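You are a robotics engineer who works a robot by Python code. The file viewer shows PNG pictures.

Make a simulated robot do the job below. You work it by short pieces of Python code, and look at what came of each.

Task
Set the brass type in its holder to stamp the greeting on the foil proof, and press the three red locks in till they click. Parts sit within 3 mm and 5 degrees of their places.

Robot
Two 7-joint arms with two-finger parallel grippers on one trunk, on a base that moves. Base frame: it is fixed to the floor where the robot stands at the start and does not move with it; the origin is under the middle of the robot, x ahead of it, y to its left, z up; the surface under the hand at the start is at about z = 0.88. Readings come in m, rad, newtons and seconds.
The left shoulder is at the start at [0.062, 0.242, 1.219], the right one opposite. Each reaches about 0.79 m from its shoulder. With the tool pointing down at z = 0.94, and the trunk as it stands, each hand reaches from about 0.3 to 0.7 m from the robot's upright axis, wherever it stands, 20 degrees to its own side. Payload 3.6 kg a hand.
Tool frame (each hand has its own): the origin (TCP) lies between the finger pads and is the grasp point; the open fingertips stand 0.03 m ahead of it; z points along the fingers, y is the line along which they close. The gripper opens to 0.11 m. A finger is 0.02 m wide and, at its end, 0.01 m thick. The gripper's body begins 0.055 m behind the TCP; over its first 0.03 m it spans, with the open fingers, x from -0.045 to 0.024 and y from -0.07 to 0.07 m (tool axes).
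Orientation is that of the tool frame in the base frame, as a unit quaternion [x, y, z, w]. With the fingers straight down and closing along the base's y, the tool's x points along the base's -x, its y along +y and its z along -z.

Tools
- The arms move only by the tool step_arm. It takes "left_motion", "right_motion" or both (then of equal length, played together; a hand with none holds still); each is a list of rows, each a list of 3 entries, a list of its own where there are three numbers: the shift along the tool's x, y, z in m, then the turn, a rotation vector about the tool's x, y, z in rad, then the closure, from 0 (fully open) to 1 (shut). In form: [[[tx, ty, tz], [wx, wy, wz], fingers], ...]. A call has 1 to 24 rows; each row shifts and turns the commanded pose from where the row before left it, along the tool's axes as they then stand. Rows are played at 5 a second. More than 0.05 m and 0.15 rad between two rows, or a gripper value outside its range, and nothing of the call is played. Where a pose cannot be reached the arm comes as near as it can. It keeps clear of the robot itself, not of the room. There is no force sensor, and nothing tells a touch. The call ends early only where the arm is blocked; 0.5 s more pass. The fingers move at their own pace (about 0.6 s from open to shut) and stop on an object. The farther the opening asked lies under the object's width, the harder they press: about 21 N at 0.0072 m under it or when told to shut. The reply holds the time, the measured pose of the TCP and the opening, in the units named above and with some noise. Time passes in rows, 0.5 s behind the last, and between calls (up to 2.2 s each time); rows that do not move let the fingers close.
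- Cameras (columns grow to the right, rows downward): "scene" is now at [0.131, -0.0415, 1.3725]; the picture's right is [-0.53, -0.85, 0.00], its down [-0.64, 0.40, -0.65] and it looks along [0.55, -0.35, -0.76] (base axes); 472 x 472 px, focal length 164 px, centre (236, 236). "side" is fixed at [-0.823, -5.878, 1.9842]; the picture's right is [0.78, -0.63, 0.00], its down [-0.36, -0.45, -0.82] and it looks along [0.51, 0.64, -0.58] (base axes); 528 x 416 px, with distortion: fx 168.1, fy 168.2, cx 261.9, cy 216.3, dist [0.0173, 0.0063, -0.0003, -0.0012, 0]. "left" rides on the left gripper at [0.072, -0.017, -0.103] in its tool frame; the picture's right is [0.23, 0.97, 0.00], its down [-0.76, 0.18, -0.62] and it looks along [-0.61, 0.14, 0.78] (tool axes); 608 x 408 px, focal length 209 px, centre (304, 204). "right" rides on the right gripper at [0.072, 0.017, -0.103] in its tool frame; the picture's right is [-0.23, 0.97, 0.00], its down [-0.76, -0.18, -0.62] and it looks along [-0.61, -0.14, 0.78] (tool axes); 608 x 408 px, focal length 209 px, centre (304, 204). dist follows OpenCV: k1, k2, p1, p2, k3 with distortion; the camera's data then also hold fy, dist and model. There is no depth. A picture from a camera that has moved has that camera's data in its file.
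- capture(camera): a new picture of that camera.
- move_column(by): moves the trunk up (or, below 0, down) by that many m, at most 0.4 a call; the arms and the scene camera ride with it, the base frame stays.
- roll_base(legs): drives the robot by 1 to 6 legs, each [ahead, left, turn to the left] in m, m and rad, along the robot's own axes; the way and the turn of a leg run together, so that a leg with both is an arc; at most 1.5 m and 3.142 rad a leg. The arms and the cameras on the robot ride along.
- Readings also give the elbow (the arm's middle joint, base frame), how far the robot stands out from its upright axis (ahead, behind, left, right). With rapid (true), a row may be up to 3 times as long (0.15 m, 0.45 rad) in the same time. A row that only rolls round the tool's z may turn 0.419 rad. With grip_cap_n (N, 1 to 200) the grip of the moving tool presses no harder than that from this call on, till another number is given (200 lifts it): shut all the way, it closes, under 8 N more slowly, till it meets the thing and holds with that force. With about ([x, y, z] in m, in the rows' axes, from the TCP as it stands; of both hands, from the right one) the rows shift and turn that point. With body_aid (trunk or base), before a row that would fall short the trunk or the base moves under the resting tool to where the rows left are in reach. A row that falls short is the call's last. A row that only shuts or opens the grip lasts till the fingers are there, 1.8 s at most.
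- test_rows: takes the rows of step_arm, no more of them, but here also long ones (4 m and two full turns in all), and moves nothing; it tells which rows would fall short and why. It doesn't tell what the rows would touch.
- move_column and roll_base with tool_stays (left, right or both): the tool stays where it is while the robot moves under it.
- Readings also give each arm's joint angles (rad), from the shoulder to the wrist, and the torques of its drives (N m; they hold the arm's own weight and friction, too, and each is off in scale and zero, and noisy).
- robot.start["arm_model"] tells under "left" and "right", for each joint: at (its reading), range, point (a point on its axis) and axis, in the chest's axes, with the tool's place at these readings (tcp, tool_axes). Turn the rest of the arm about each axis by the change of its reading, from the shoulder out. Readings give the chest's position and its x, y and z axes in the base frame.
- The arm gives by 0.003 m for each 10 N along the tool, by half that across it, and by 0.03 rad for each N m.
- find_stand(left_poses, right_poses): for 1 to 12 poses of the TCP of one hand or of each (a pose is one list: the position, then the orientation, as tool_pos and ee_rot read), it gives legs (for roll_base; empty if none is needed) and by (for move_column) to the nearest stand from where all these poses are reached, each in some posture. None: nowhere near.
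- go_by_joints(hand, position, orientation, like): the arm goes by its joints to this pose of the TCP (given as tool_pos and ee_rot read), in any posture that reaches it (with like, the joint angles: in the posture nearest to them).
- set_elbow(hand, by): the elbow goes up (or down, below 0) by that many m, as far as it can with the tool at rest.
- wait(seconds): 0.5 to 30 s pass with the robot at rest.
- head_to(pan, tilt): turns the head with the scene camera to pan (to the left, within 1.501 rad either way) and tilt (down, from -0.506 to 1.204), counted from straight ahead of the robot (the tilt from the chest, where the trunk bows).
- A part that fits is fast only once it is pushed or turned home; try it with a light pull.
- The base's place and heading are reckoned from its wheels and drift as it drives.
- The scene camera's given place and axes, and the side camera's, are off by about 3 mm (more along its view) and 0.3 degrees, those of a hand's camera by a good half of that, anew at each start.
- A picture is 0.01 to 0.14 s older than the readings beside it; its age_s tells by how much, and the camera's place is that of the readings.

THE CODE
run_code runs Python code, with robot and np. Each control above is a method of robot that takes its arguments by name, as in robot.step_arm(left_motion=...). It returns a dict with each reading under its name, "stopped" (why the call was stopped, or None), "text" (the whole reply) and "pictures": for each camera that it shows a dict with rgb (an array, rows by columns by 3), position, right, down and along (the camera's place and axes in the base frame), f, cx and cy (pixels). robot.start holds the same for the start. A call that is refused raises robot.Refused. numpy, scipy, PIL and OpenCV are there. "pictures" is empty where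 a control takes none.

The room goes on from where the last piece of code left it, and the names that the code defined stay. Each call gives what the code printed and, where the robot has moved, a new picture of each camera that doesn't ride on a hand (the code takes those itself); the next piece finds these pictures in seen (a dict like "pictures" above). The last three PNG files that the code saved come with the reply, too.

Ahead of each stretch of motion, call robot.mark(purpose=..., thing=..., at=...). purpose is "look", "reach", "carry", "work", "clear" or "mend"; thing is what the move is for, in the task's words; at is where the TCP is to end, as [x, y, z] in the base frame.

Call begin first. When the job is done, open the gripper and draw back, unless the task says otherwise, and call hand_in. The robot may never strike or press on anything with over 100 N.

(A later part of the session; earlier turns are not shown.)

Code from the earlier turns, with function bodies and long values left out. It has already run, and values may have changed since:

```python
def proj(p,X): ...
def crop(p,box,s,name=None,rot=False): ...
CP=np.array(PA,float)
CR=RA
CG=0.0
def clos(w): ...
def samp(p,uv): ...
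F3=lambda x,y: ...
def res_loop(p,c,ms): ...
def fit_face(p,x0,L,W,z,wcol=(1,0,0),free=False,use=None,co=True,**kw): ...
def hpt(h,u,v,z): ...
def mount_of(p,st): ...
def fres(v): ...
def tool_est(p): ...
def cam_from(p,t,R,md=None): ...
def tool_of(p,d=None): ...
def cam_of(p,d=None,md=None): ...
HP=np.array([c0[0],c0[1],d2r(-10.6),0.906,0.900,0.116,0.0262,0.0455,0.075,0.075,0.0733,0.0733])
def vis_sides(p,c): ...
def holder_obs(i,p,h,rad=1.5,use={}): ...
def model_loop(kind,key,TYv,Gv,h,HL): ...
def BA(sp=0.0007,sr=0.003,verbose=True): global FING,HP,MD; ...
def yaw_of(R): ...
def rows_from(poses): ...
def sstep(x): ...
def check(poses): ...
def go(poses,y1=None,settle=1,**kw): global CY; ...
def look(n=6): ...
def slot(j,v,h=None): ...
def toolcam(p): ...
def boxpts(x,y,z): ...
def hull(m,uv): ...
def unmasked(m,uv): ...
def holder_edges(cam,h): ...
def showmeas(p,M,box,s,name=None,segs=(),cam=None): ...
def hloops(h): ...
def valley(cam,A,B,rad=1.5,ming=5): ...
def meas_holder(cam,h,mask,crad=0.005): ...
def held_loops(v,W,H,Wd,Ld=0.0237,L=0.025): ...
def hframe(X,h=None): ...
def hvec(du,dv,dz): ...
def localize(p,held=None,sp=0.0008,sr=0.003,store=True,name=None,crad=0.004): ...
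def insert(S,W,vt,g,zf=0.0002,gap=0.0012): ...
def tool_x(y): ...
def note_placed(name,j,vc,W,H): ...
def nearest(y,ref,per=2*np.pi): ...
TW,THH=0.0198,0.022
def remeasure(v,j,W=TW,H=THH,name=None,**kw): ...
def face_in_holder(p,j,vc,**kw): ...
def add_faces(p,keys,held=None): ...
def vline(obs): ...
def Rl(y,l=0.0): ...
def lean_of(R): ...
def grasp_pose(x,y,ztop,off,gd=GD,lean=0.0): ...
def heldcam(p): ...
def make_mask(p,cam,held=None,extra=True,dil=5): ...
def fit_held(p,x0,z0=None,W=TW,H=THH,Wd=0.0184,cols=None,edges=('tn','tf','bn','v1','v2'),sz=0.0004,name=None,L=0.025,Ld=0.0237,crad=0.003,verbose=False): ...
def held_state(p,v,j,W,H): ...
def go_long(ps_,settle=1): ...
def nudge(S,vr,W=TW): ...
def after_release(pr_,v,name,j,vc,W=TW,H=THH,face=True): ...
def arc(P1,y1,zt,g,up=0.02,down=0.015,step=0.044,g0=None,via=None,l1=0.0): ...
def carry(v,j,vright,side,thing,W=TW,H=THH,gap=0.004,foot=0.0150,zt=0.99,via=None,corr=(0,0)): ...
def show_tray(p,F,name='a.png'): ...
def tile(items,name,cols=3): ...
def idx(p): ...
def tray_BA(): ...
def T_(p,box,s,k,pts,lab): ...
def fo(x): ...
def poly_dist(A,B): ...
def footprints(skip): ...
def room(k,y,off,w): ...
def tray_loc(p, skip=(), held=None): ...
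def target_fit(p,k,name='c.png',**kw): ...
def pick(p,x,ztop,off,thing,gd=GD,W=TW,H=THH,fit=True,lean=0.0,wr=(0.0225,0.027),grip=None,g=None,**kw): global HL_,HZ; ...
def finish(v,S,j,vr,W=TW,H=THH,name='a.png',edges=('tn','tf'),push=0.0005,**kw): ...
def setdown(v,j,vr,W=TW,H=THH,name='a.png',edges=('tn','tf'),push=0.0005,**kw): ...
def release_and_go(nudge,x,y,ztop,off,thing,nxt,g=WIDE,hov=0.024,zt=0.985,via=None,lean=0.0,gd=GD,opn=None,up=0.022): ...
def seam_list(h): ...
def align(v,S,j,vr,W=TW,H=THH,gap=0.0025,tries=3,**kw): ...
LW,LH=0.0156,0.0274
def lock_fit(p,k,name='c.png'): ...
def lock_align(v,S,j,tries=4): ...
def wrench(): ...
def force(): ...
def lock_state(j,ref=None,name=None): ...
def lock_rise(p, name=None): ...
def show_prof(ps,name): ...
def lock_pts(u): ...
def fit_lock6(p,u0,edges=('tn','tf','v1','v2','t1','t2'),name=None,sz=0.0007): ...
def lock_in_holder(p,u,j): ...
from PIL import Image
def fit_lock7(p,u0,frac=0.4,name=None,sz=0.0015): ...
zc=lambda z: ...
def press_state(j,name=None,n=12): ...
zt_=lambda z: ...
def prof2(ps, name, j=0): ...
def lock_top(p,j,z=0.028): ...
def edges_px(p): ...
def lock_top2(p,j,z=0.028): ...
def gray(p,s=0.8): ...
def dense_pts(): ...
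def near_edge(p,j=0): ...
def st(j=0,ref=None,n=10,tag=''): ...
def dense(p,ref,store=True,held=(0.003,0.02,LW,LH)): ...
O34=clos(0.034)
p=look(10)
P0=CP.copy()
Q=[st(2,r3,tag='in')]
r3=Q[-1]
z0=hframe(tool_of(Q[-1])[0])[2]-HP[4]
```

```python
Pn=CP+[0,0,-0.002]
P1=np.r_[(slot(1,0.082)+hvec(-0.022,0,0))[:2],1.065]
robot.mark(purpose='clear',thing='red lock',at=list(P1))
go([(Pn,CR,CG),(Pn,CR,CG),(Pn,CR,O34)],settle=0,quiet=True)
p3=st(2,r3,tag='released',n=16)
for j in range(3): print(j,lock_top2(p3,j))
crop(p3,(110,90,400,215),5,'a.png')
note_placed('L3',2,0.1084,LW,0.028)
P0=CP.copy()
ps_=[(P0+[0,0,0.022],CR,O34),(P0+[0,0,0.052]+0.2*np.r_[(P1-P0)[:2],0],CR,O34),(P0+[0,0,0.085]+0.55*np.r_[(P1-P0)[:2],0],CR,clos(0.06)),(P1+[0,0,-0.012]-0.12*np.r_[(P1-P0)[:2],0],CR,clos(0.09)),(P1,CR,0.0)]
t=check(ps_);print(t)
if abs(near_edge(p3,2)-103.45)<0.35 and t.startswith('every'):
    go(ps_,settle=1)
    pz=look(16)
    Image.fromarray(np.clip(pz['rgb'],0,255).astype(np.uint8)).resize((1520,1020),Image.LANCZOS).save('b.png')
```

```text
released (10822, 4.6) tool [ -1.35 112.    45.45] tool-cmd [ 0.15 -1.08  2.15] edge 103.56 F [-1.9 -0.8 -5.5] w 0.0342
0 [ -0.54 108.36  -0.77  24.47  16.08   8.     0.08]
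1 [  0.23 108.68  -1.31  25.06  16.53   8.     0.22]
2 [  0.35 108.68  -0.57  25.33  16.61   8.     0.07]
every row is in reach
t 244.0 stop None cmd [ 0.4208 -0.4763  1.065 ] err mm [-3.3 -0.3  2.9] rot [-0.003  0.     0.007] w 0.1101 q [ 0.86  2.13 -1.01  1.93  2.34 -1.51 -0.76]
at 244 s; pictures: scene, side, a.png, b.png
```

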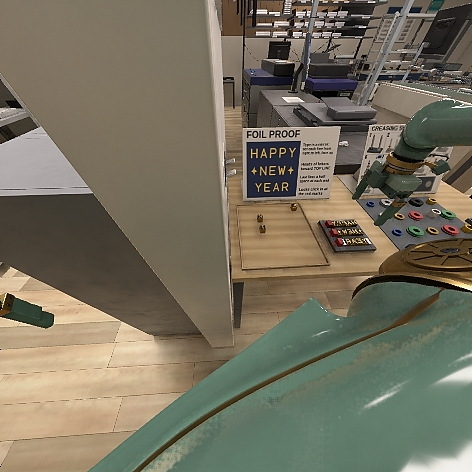

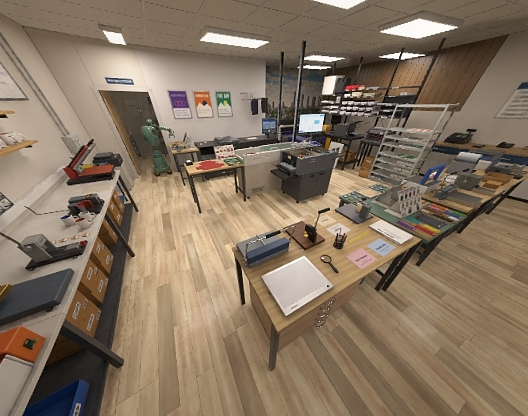

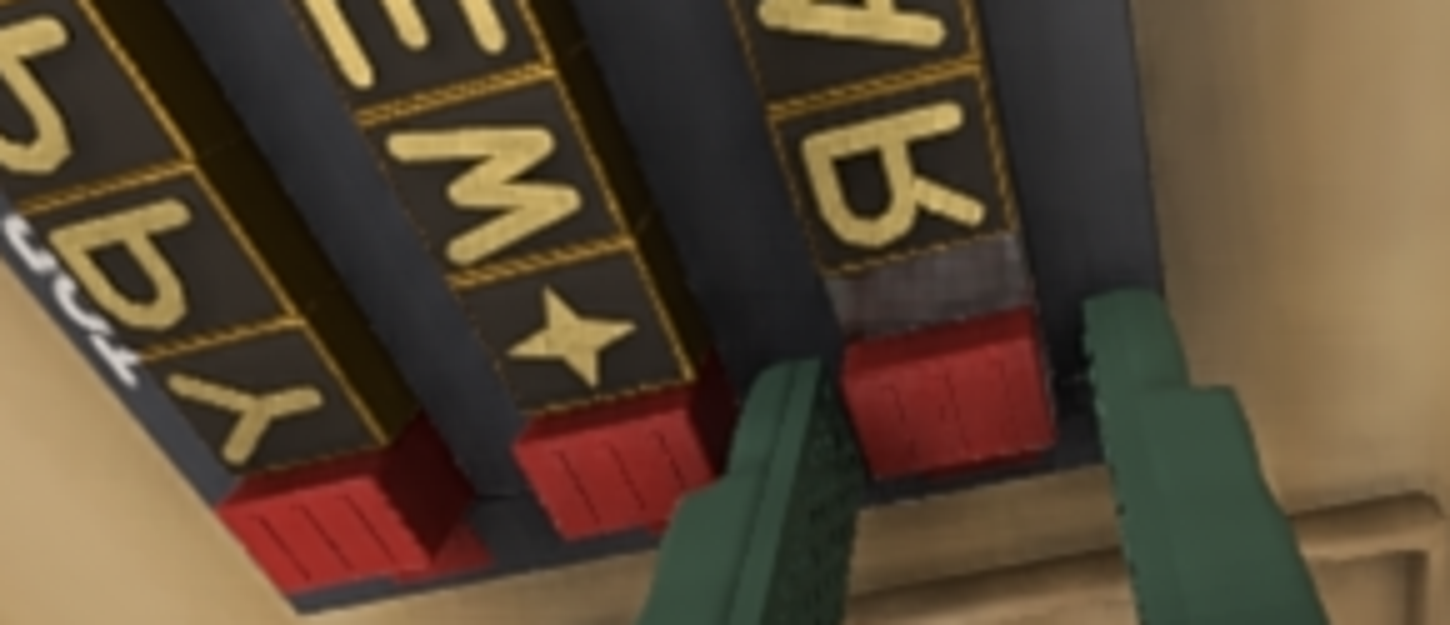

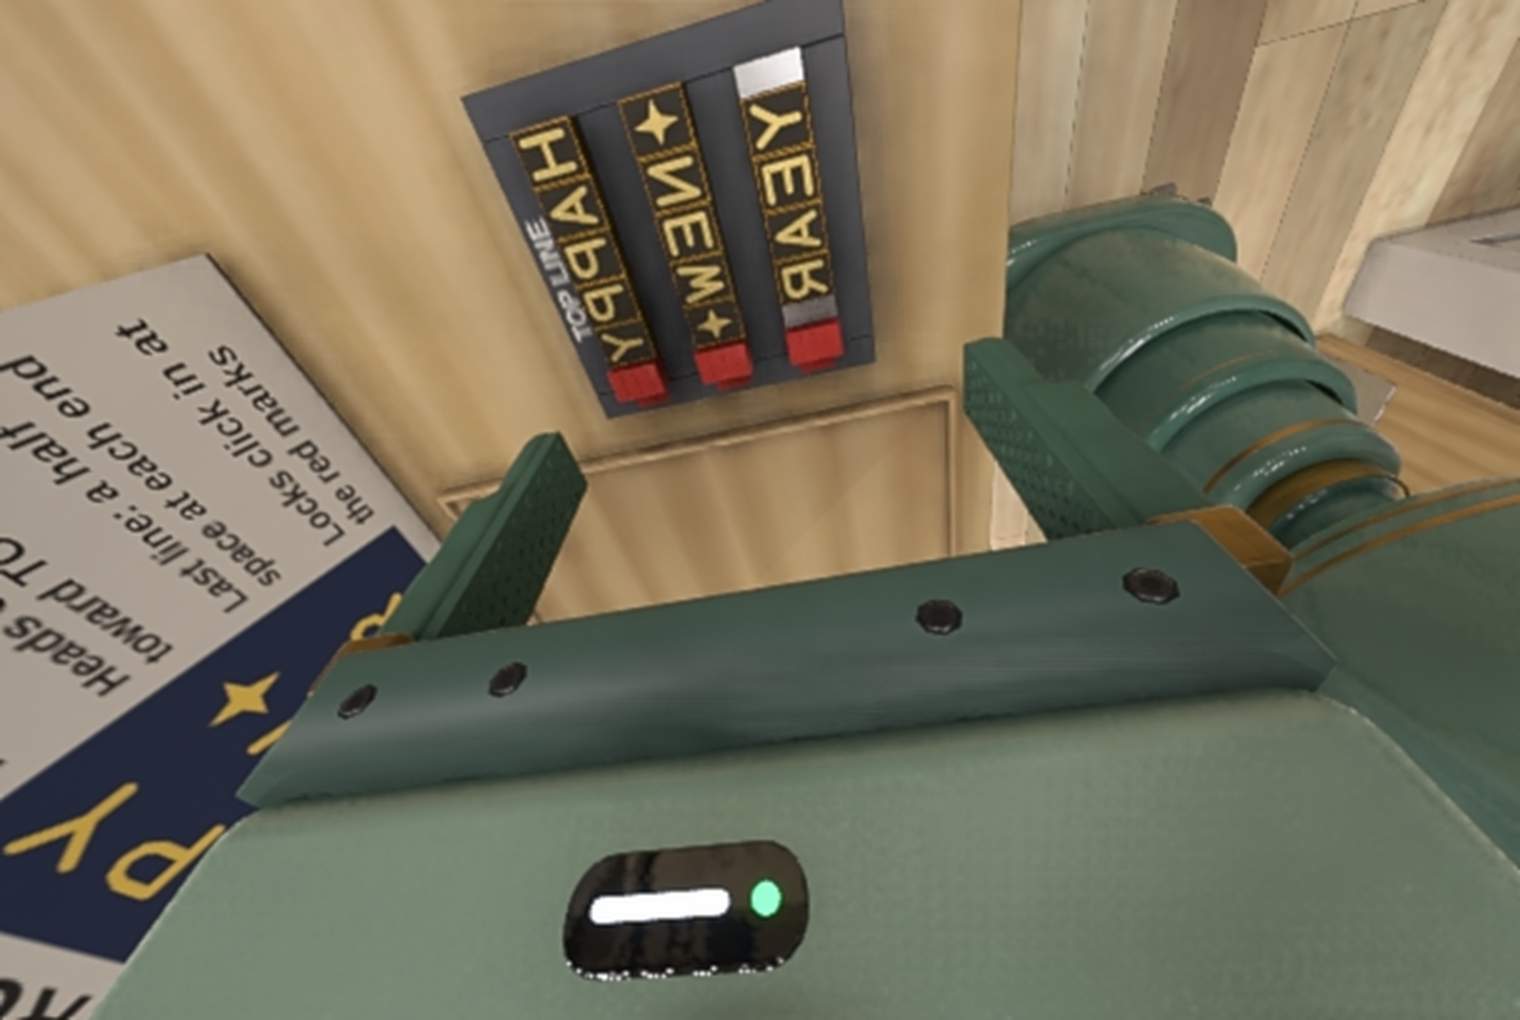

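```python
localize(pz,None,store=False)
c=cam_of(pz)
us=np.arange(0.082,-0.082,-0.0002);vs=np.arange(-0.025,0.140,0.0002)
o=np.r_[slot(1,0)[:2],HP[4]+THH];X=o+us[:,None,None]*hvec(1,0,0)+vs[None,:,None]*hvec(0,1,0)
im=samp(pz,proj(c,X.reshape(-1,3))).reshape(len(us),len(vs),3)
Image.fromarray(np.clip(im,0,255).astype(np.uint8)).save('a.png')
for j,(names,v0) in enumerate([('HAPPY',0.0100),('*NEW*',0.0100),('YEAR',0.0200)]):
    for k,nm in enumerate(names): print(j,nm,'place v %.1f'%((v0+0.02*k)*1e3),face_in_holder(pz,j,v0+0.0199*k))
for j in range(3): print('lock',j,lock_top2(pz,j),near_edge(pz,j))
s=robot.capture(camera='scene')['pictures']['scene']['rgb']
Image.fromarray(np.asarray(s).astype(np.uint8)[100:300,210:470]).resize((1300,1000),Image.LANCZOS).save('b.png')
```

```text
loc {'o': 70, 's': 11} d [-0.   0.1 -0.9 -0.9 -5.4 -1. ] rms 0.9 tool-cmd [-3.03 -0.49  2.1 ]
0 H place v 10.0 [ 0.6  10.45 -0.14  8.    0.36]
0 A place v 30.0 [ 0.42 30.23 -2.12  8.    0.44]
0 P place v 50.0 [ 1.07 50.15  0.16  8.    0.26]
0 P place v 70.0 [ 1.23 70.07  0.51  8.    0.22]
0 Y place v 90.0 [-0.08 90.42 -2.43  5.    0.27]
1 * place v 10.0 [ 0.54 10.33  3.54  8.    0.54]
1 N place v 30.0 [ 0.07 30.25 -0.19  8.    0.38]
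1 E place v 50.0 [ 0.66 50.07 -0.38  6.    0.19]
1 W place v 70.0 [ 0.57 70.14 -1.54  6.    0.34]
1 * place v 90.0 [ 0.78 89.94  0.95  6.    0.37]
2 Y place v 20.0 [ 1.11 19.44  2.16  7.    0.54]
2 E place v 40.0 [ 0.13 40.21 -0.42  8.    0.32]
2 A place v 60.0 [ 0.36 60.08 -4.2   7.    0.43]
2 R place v 80.0 [ 0.14 80.2   0.29  8.    0.29]
lock 0 [ -0.33 108.13   0.68  25.91  17.02   8.     0.17] 102.84
lock 1 [ -0.1  108.15   0.63  25.96  16.57   8.     0.05] 102.86
lock 2 [  0.38 108.03   0.04  25.86  17.01   8.     0.02] 102.86
at 244 s; pictures: a.png, b.png
```

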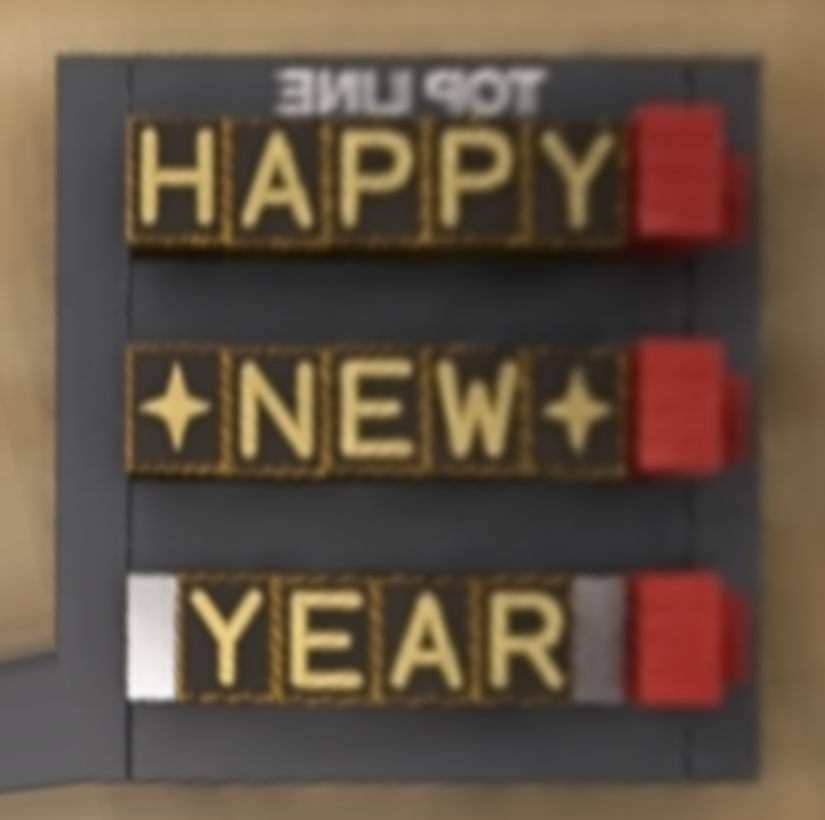

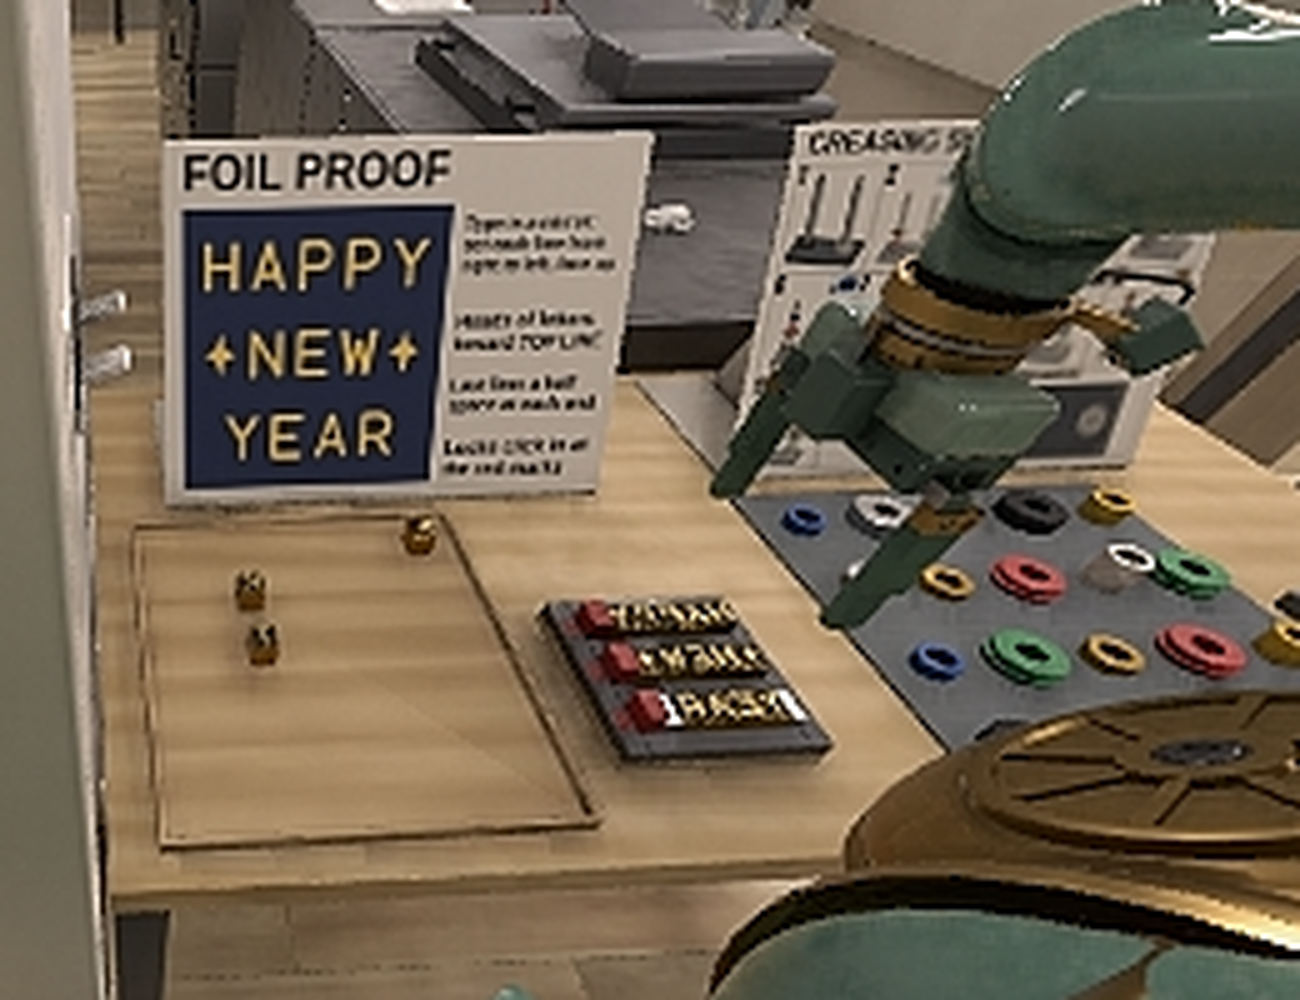

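Request:
hand_in()

```text
Handed in.
```

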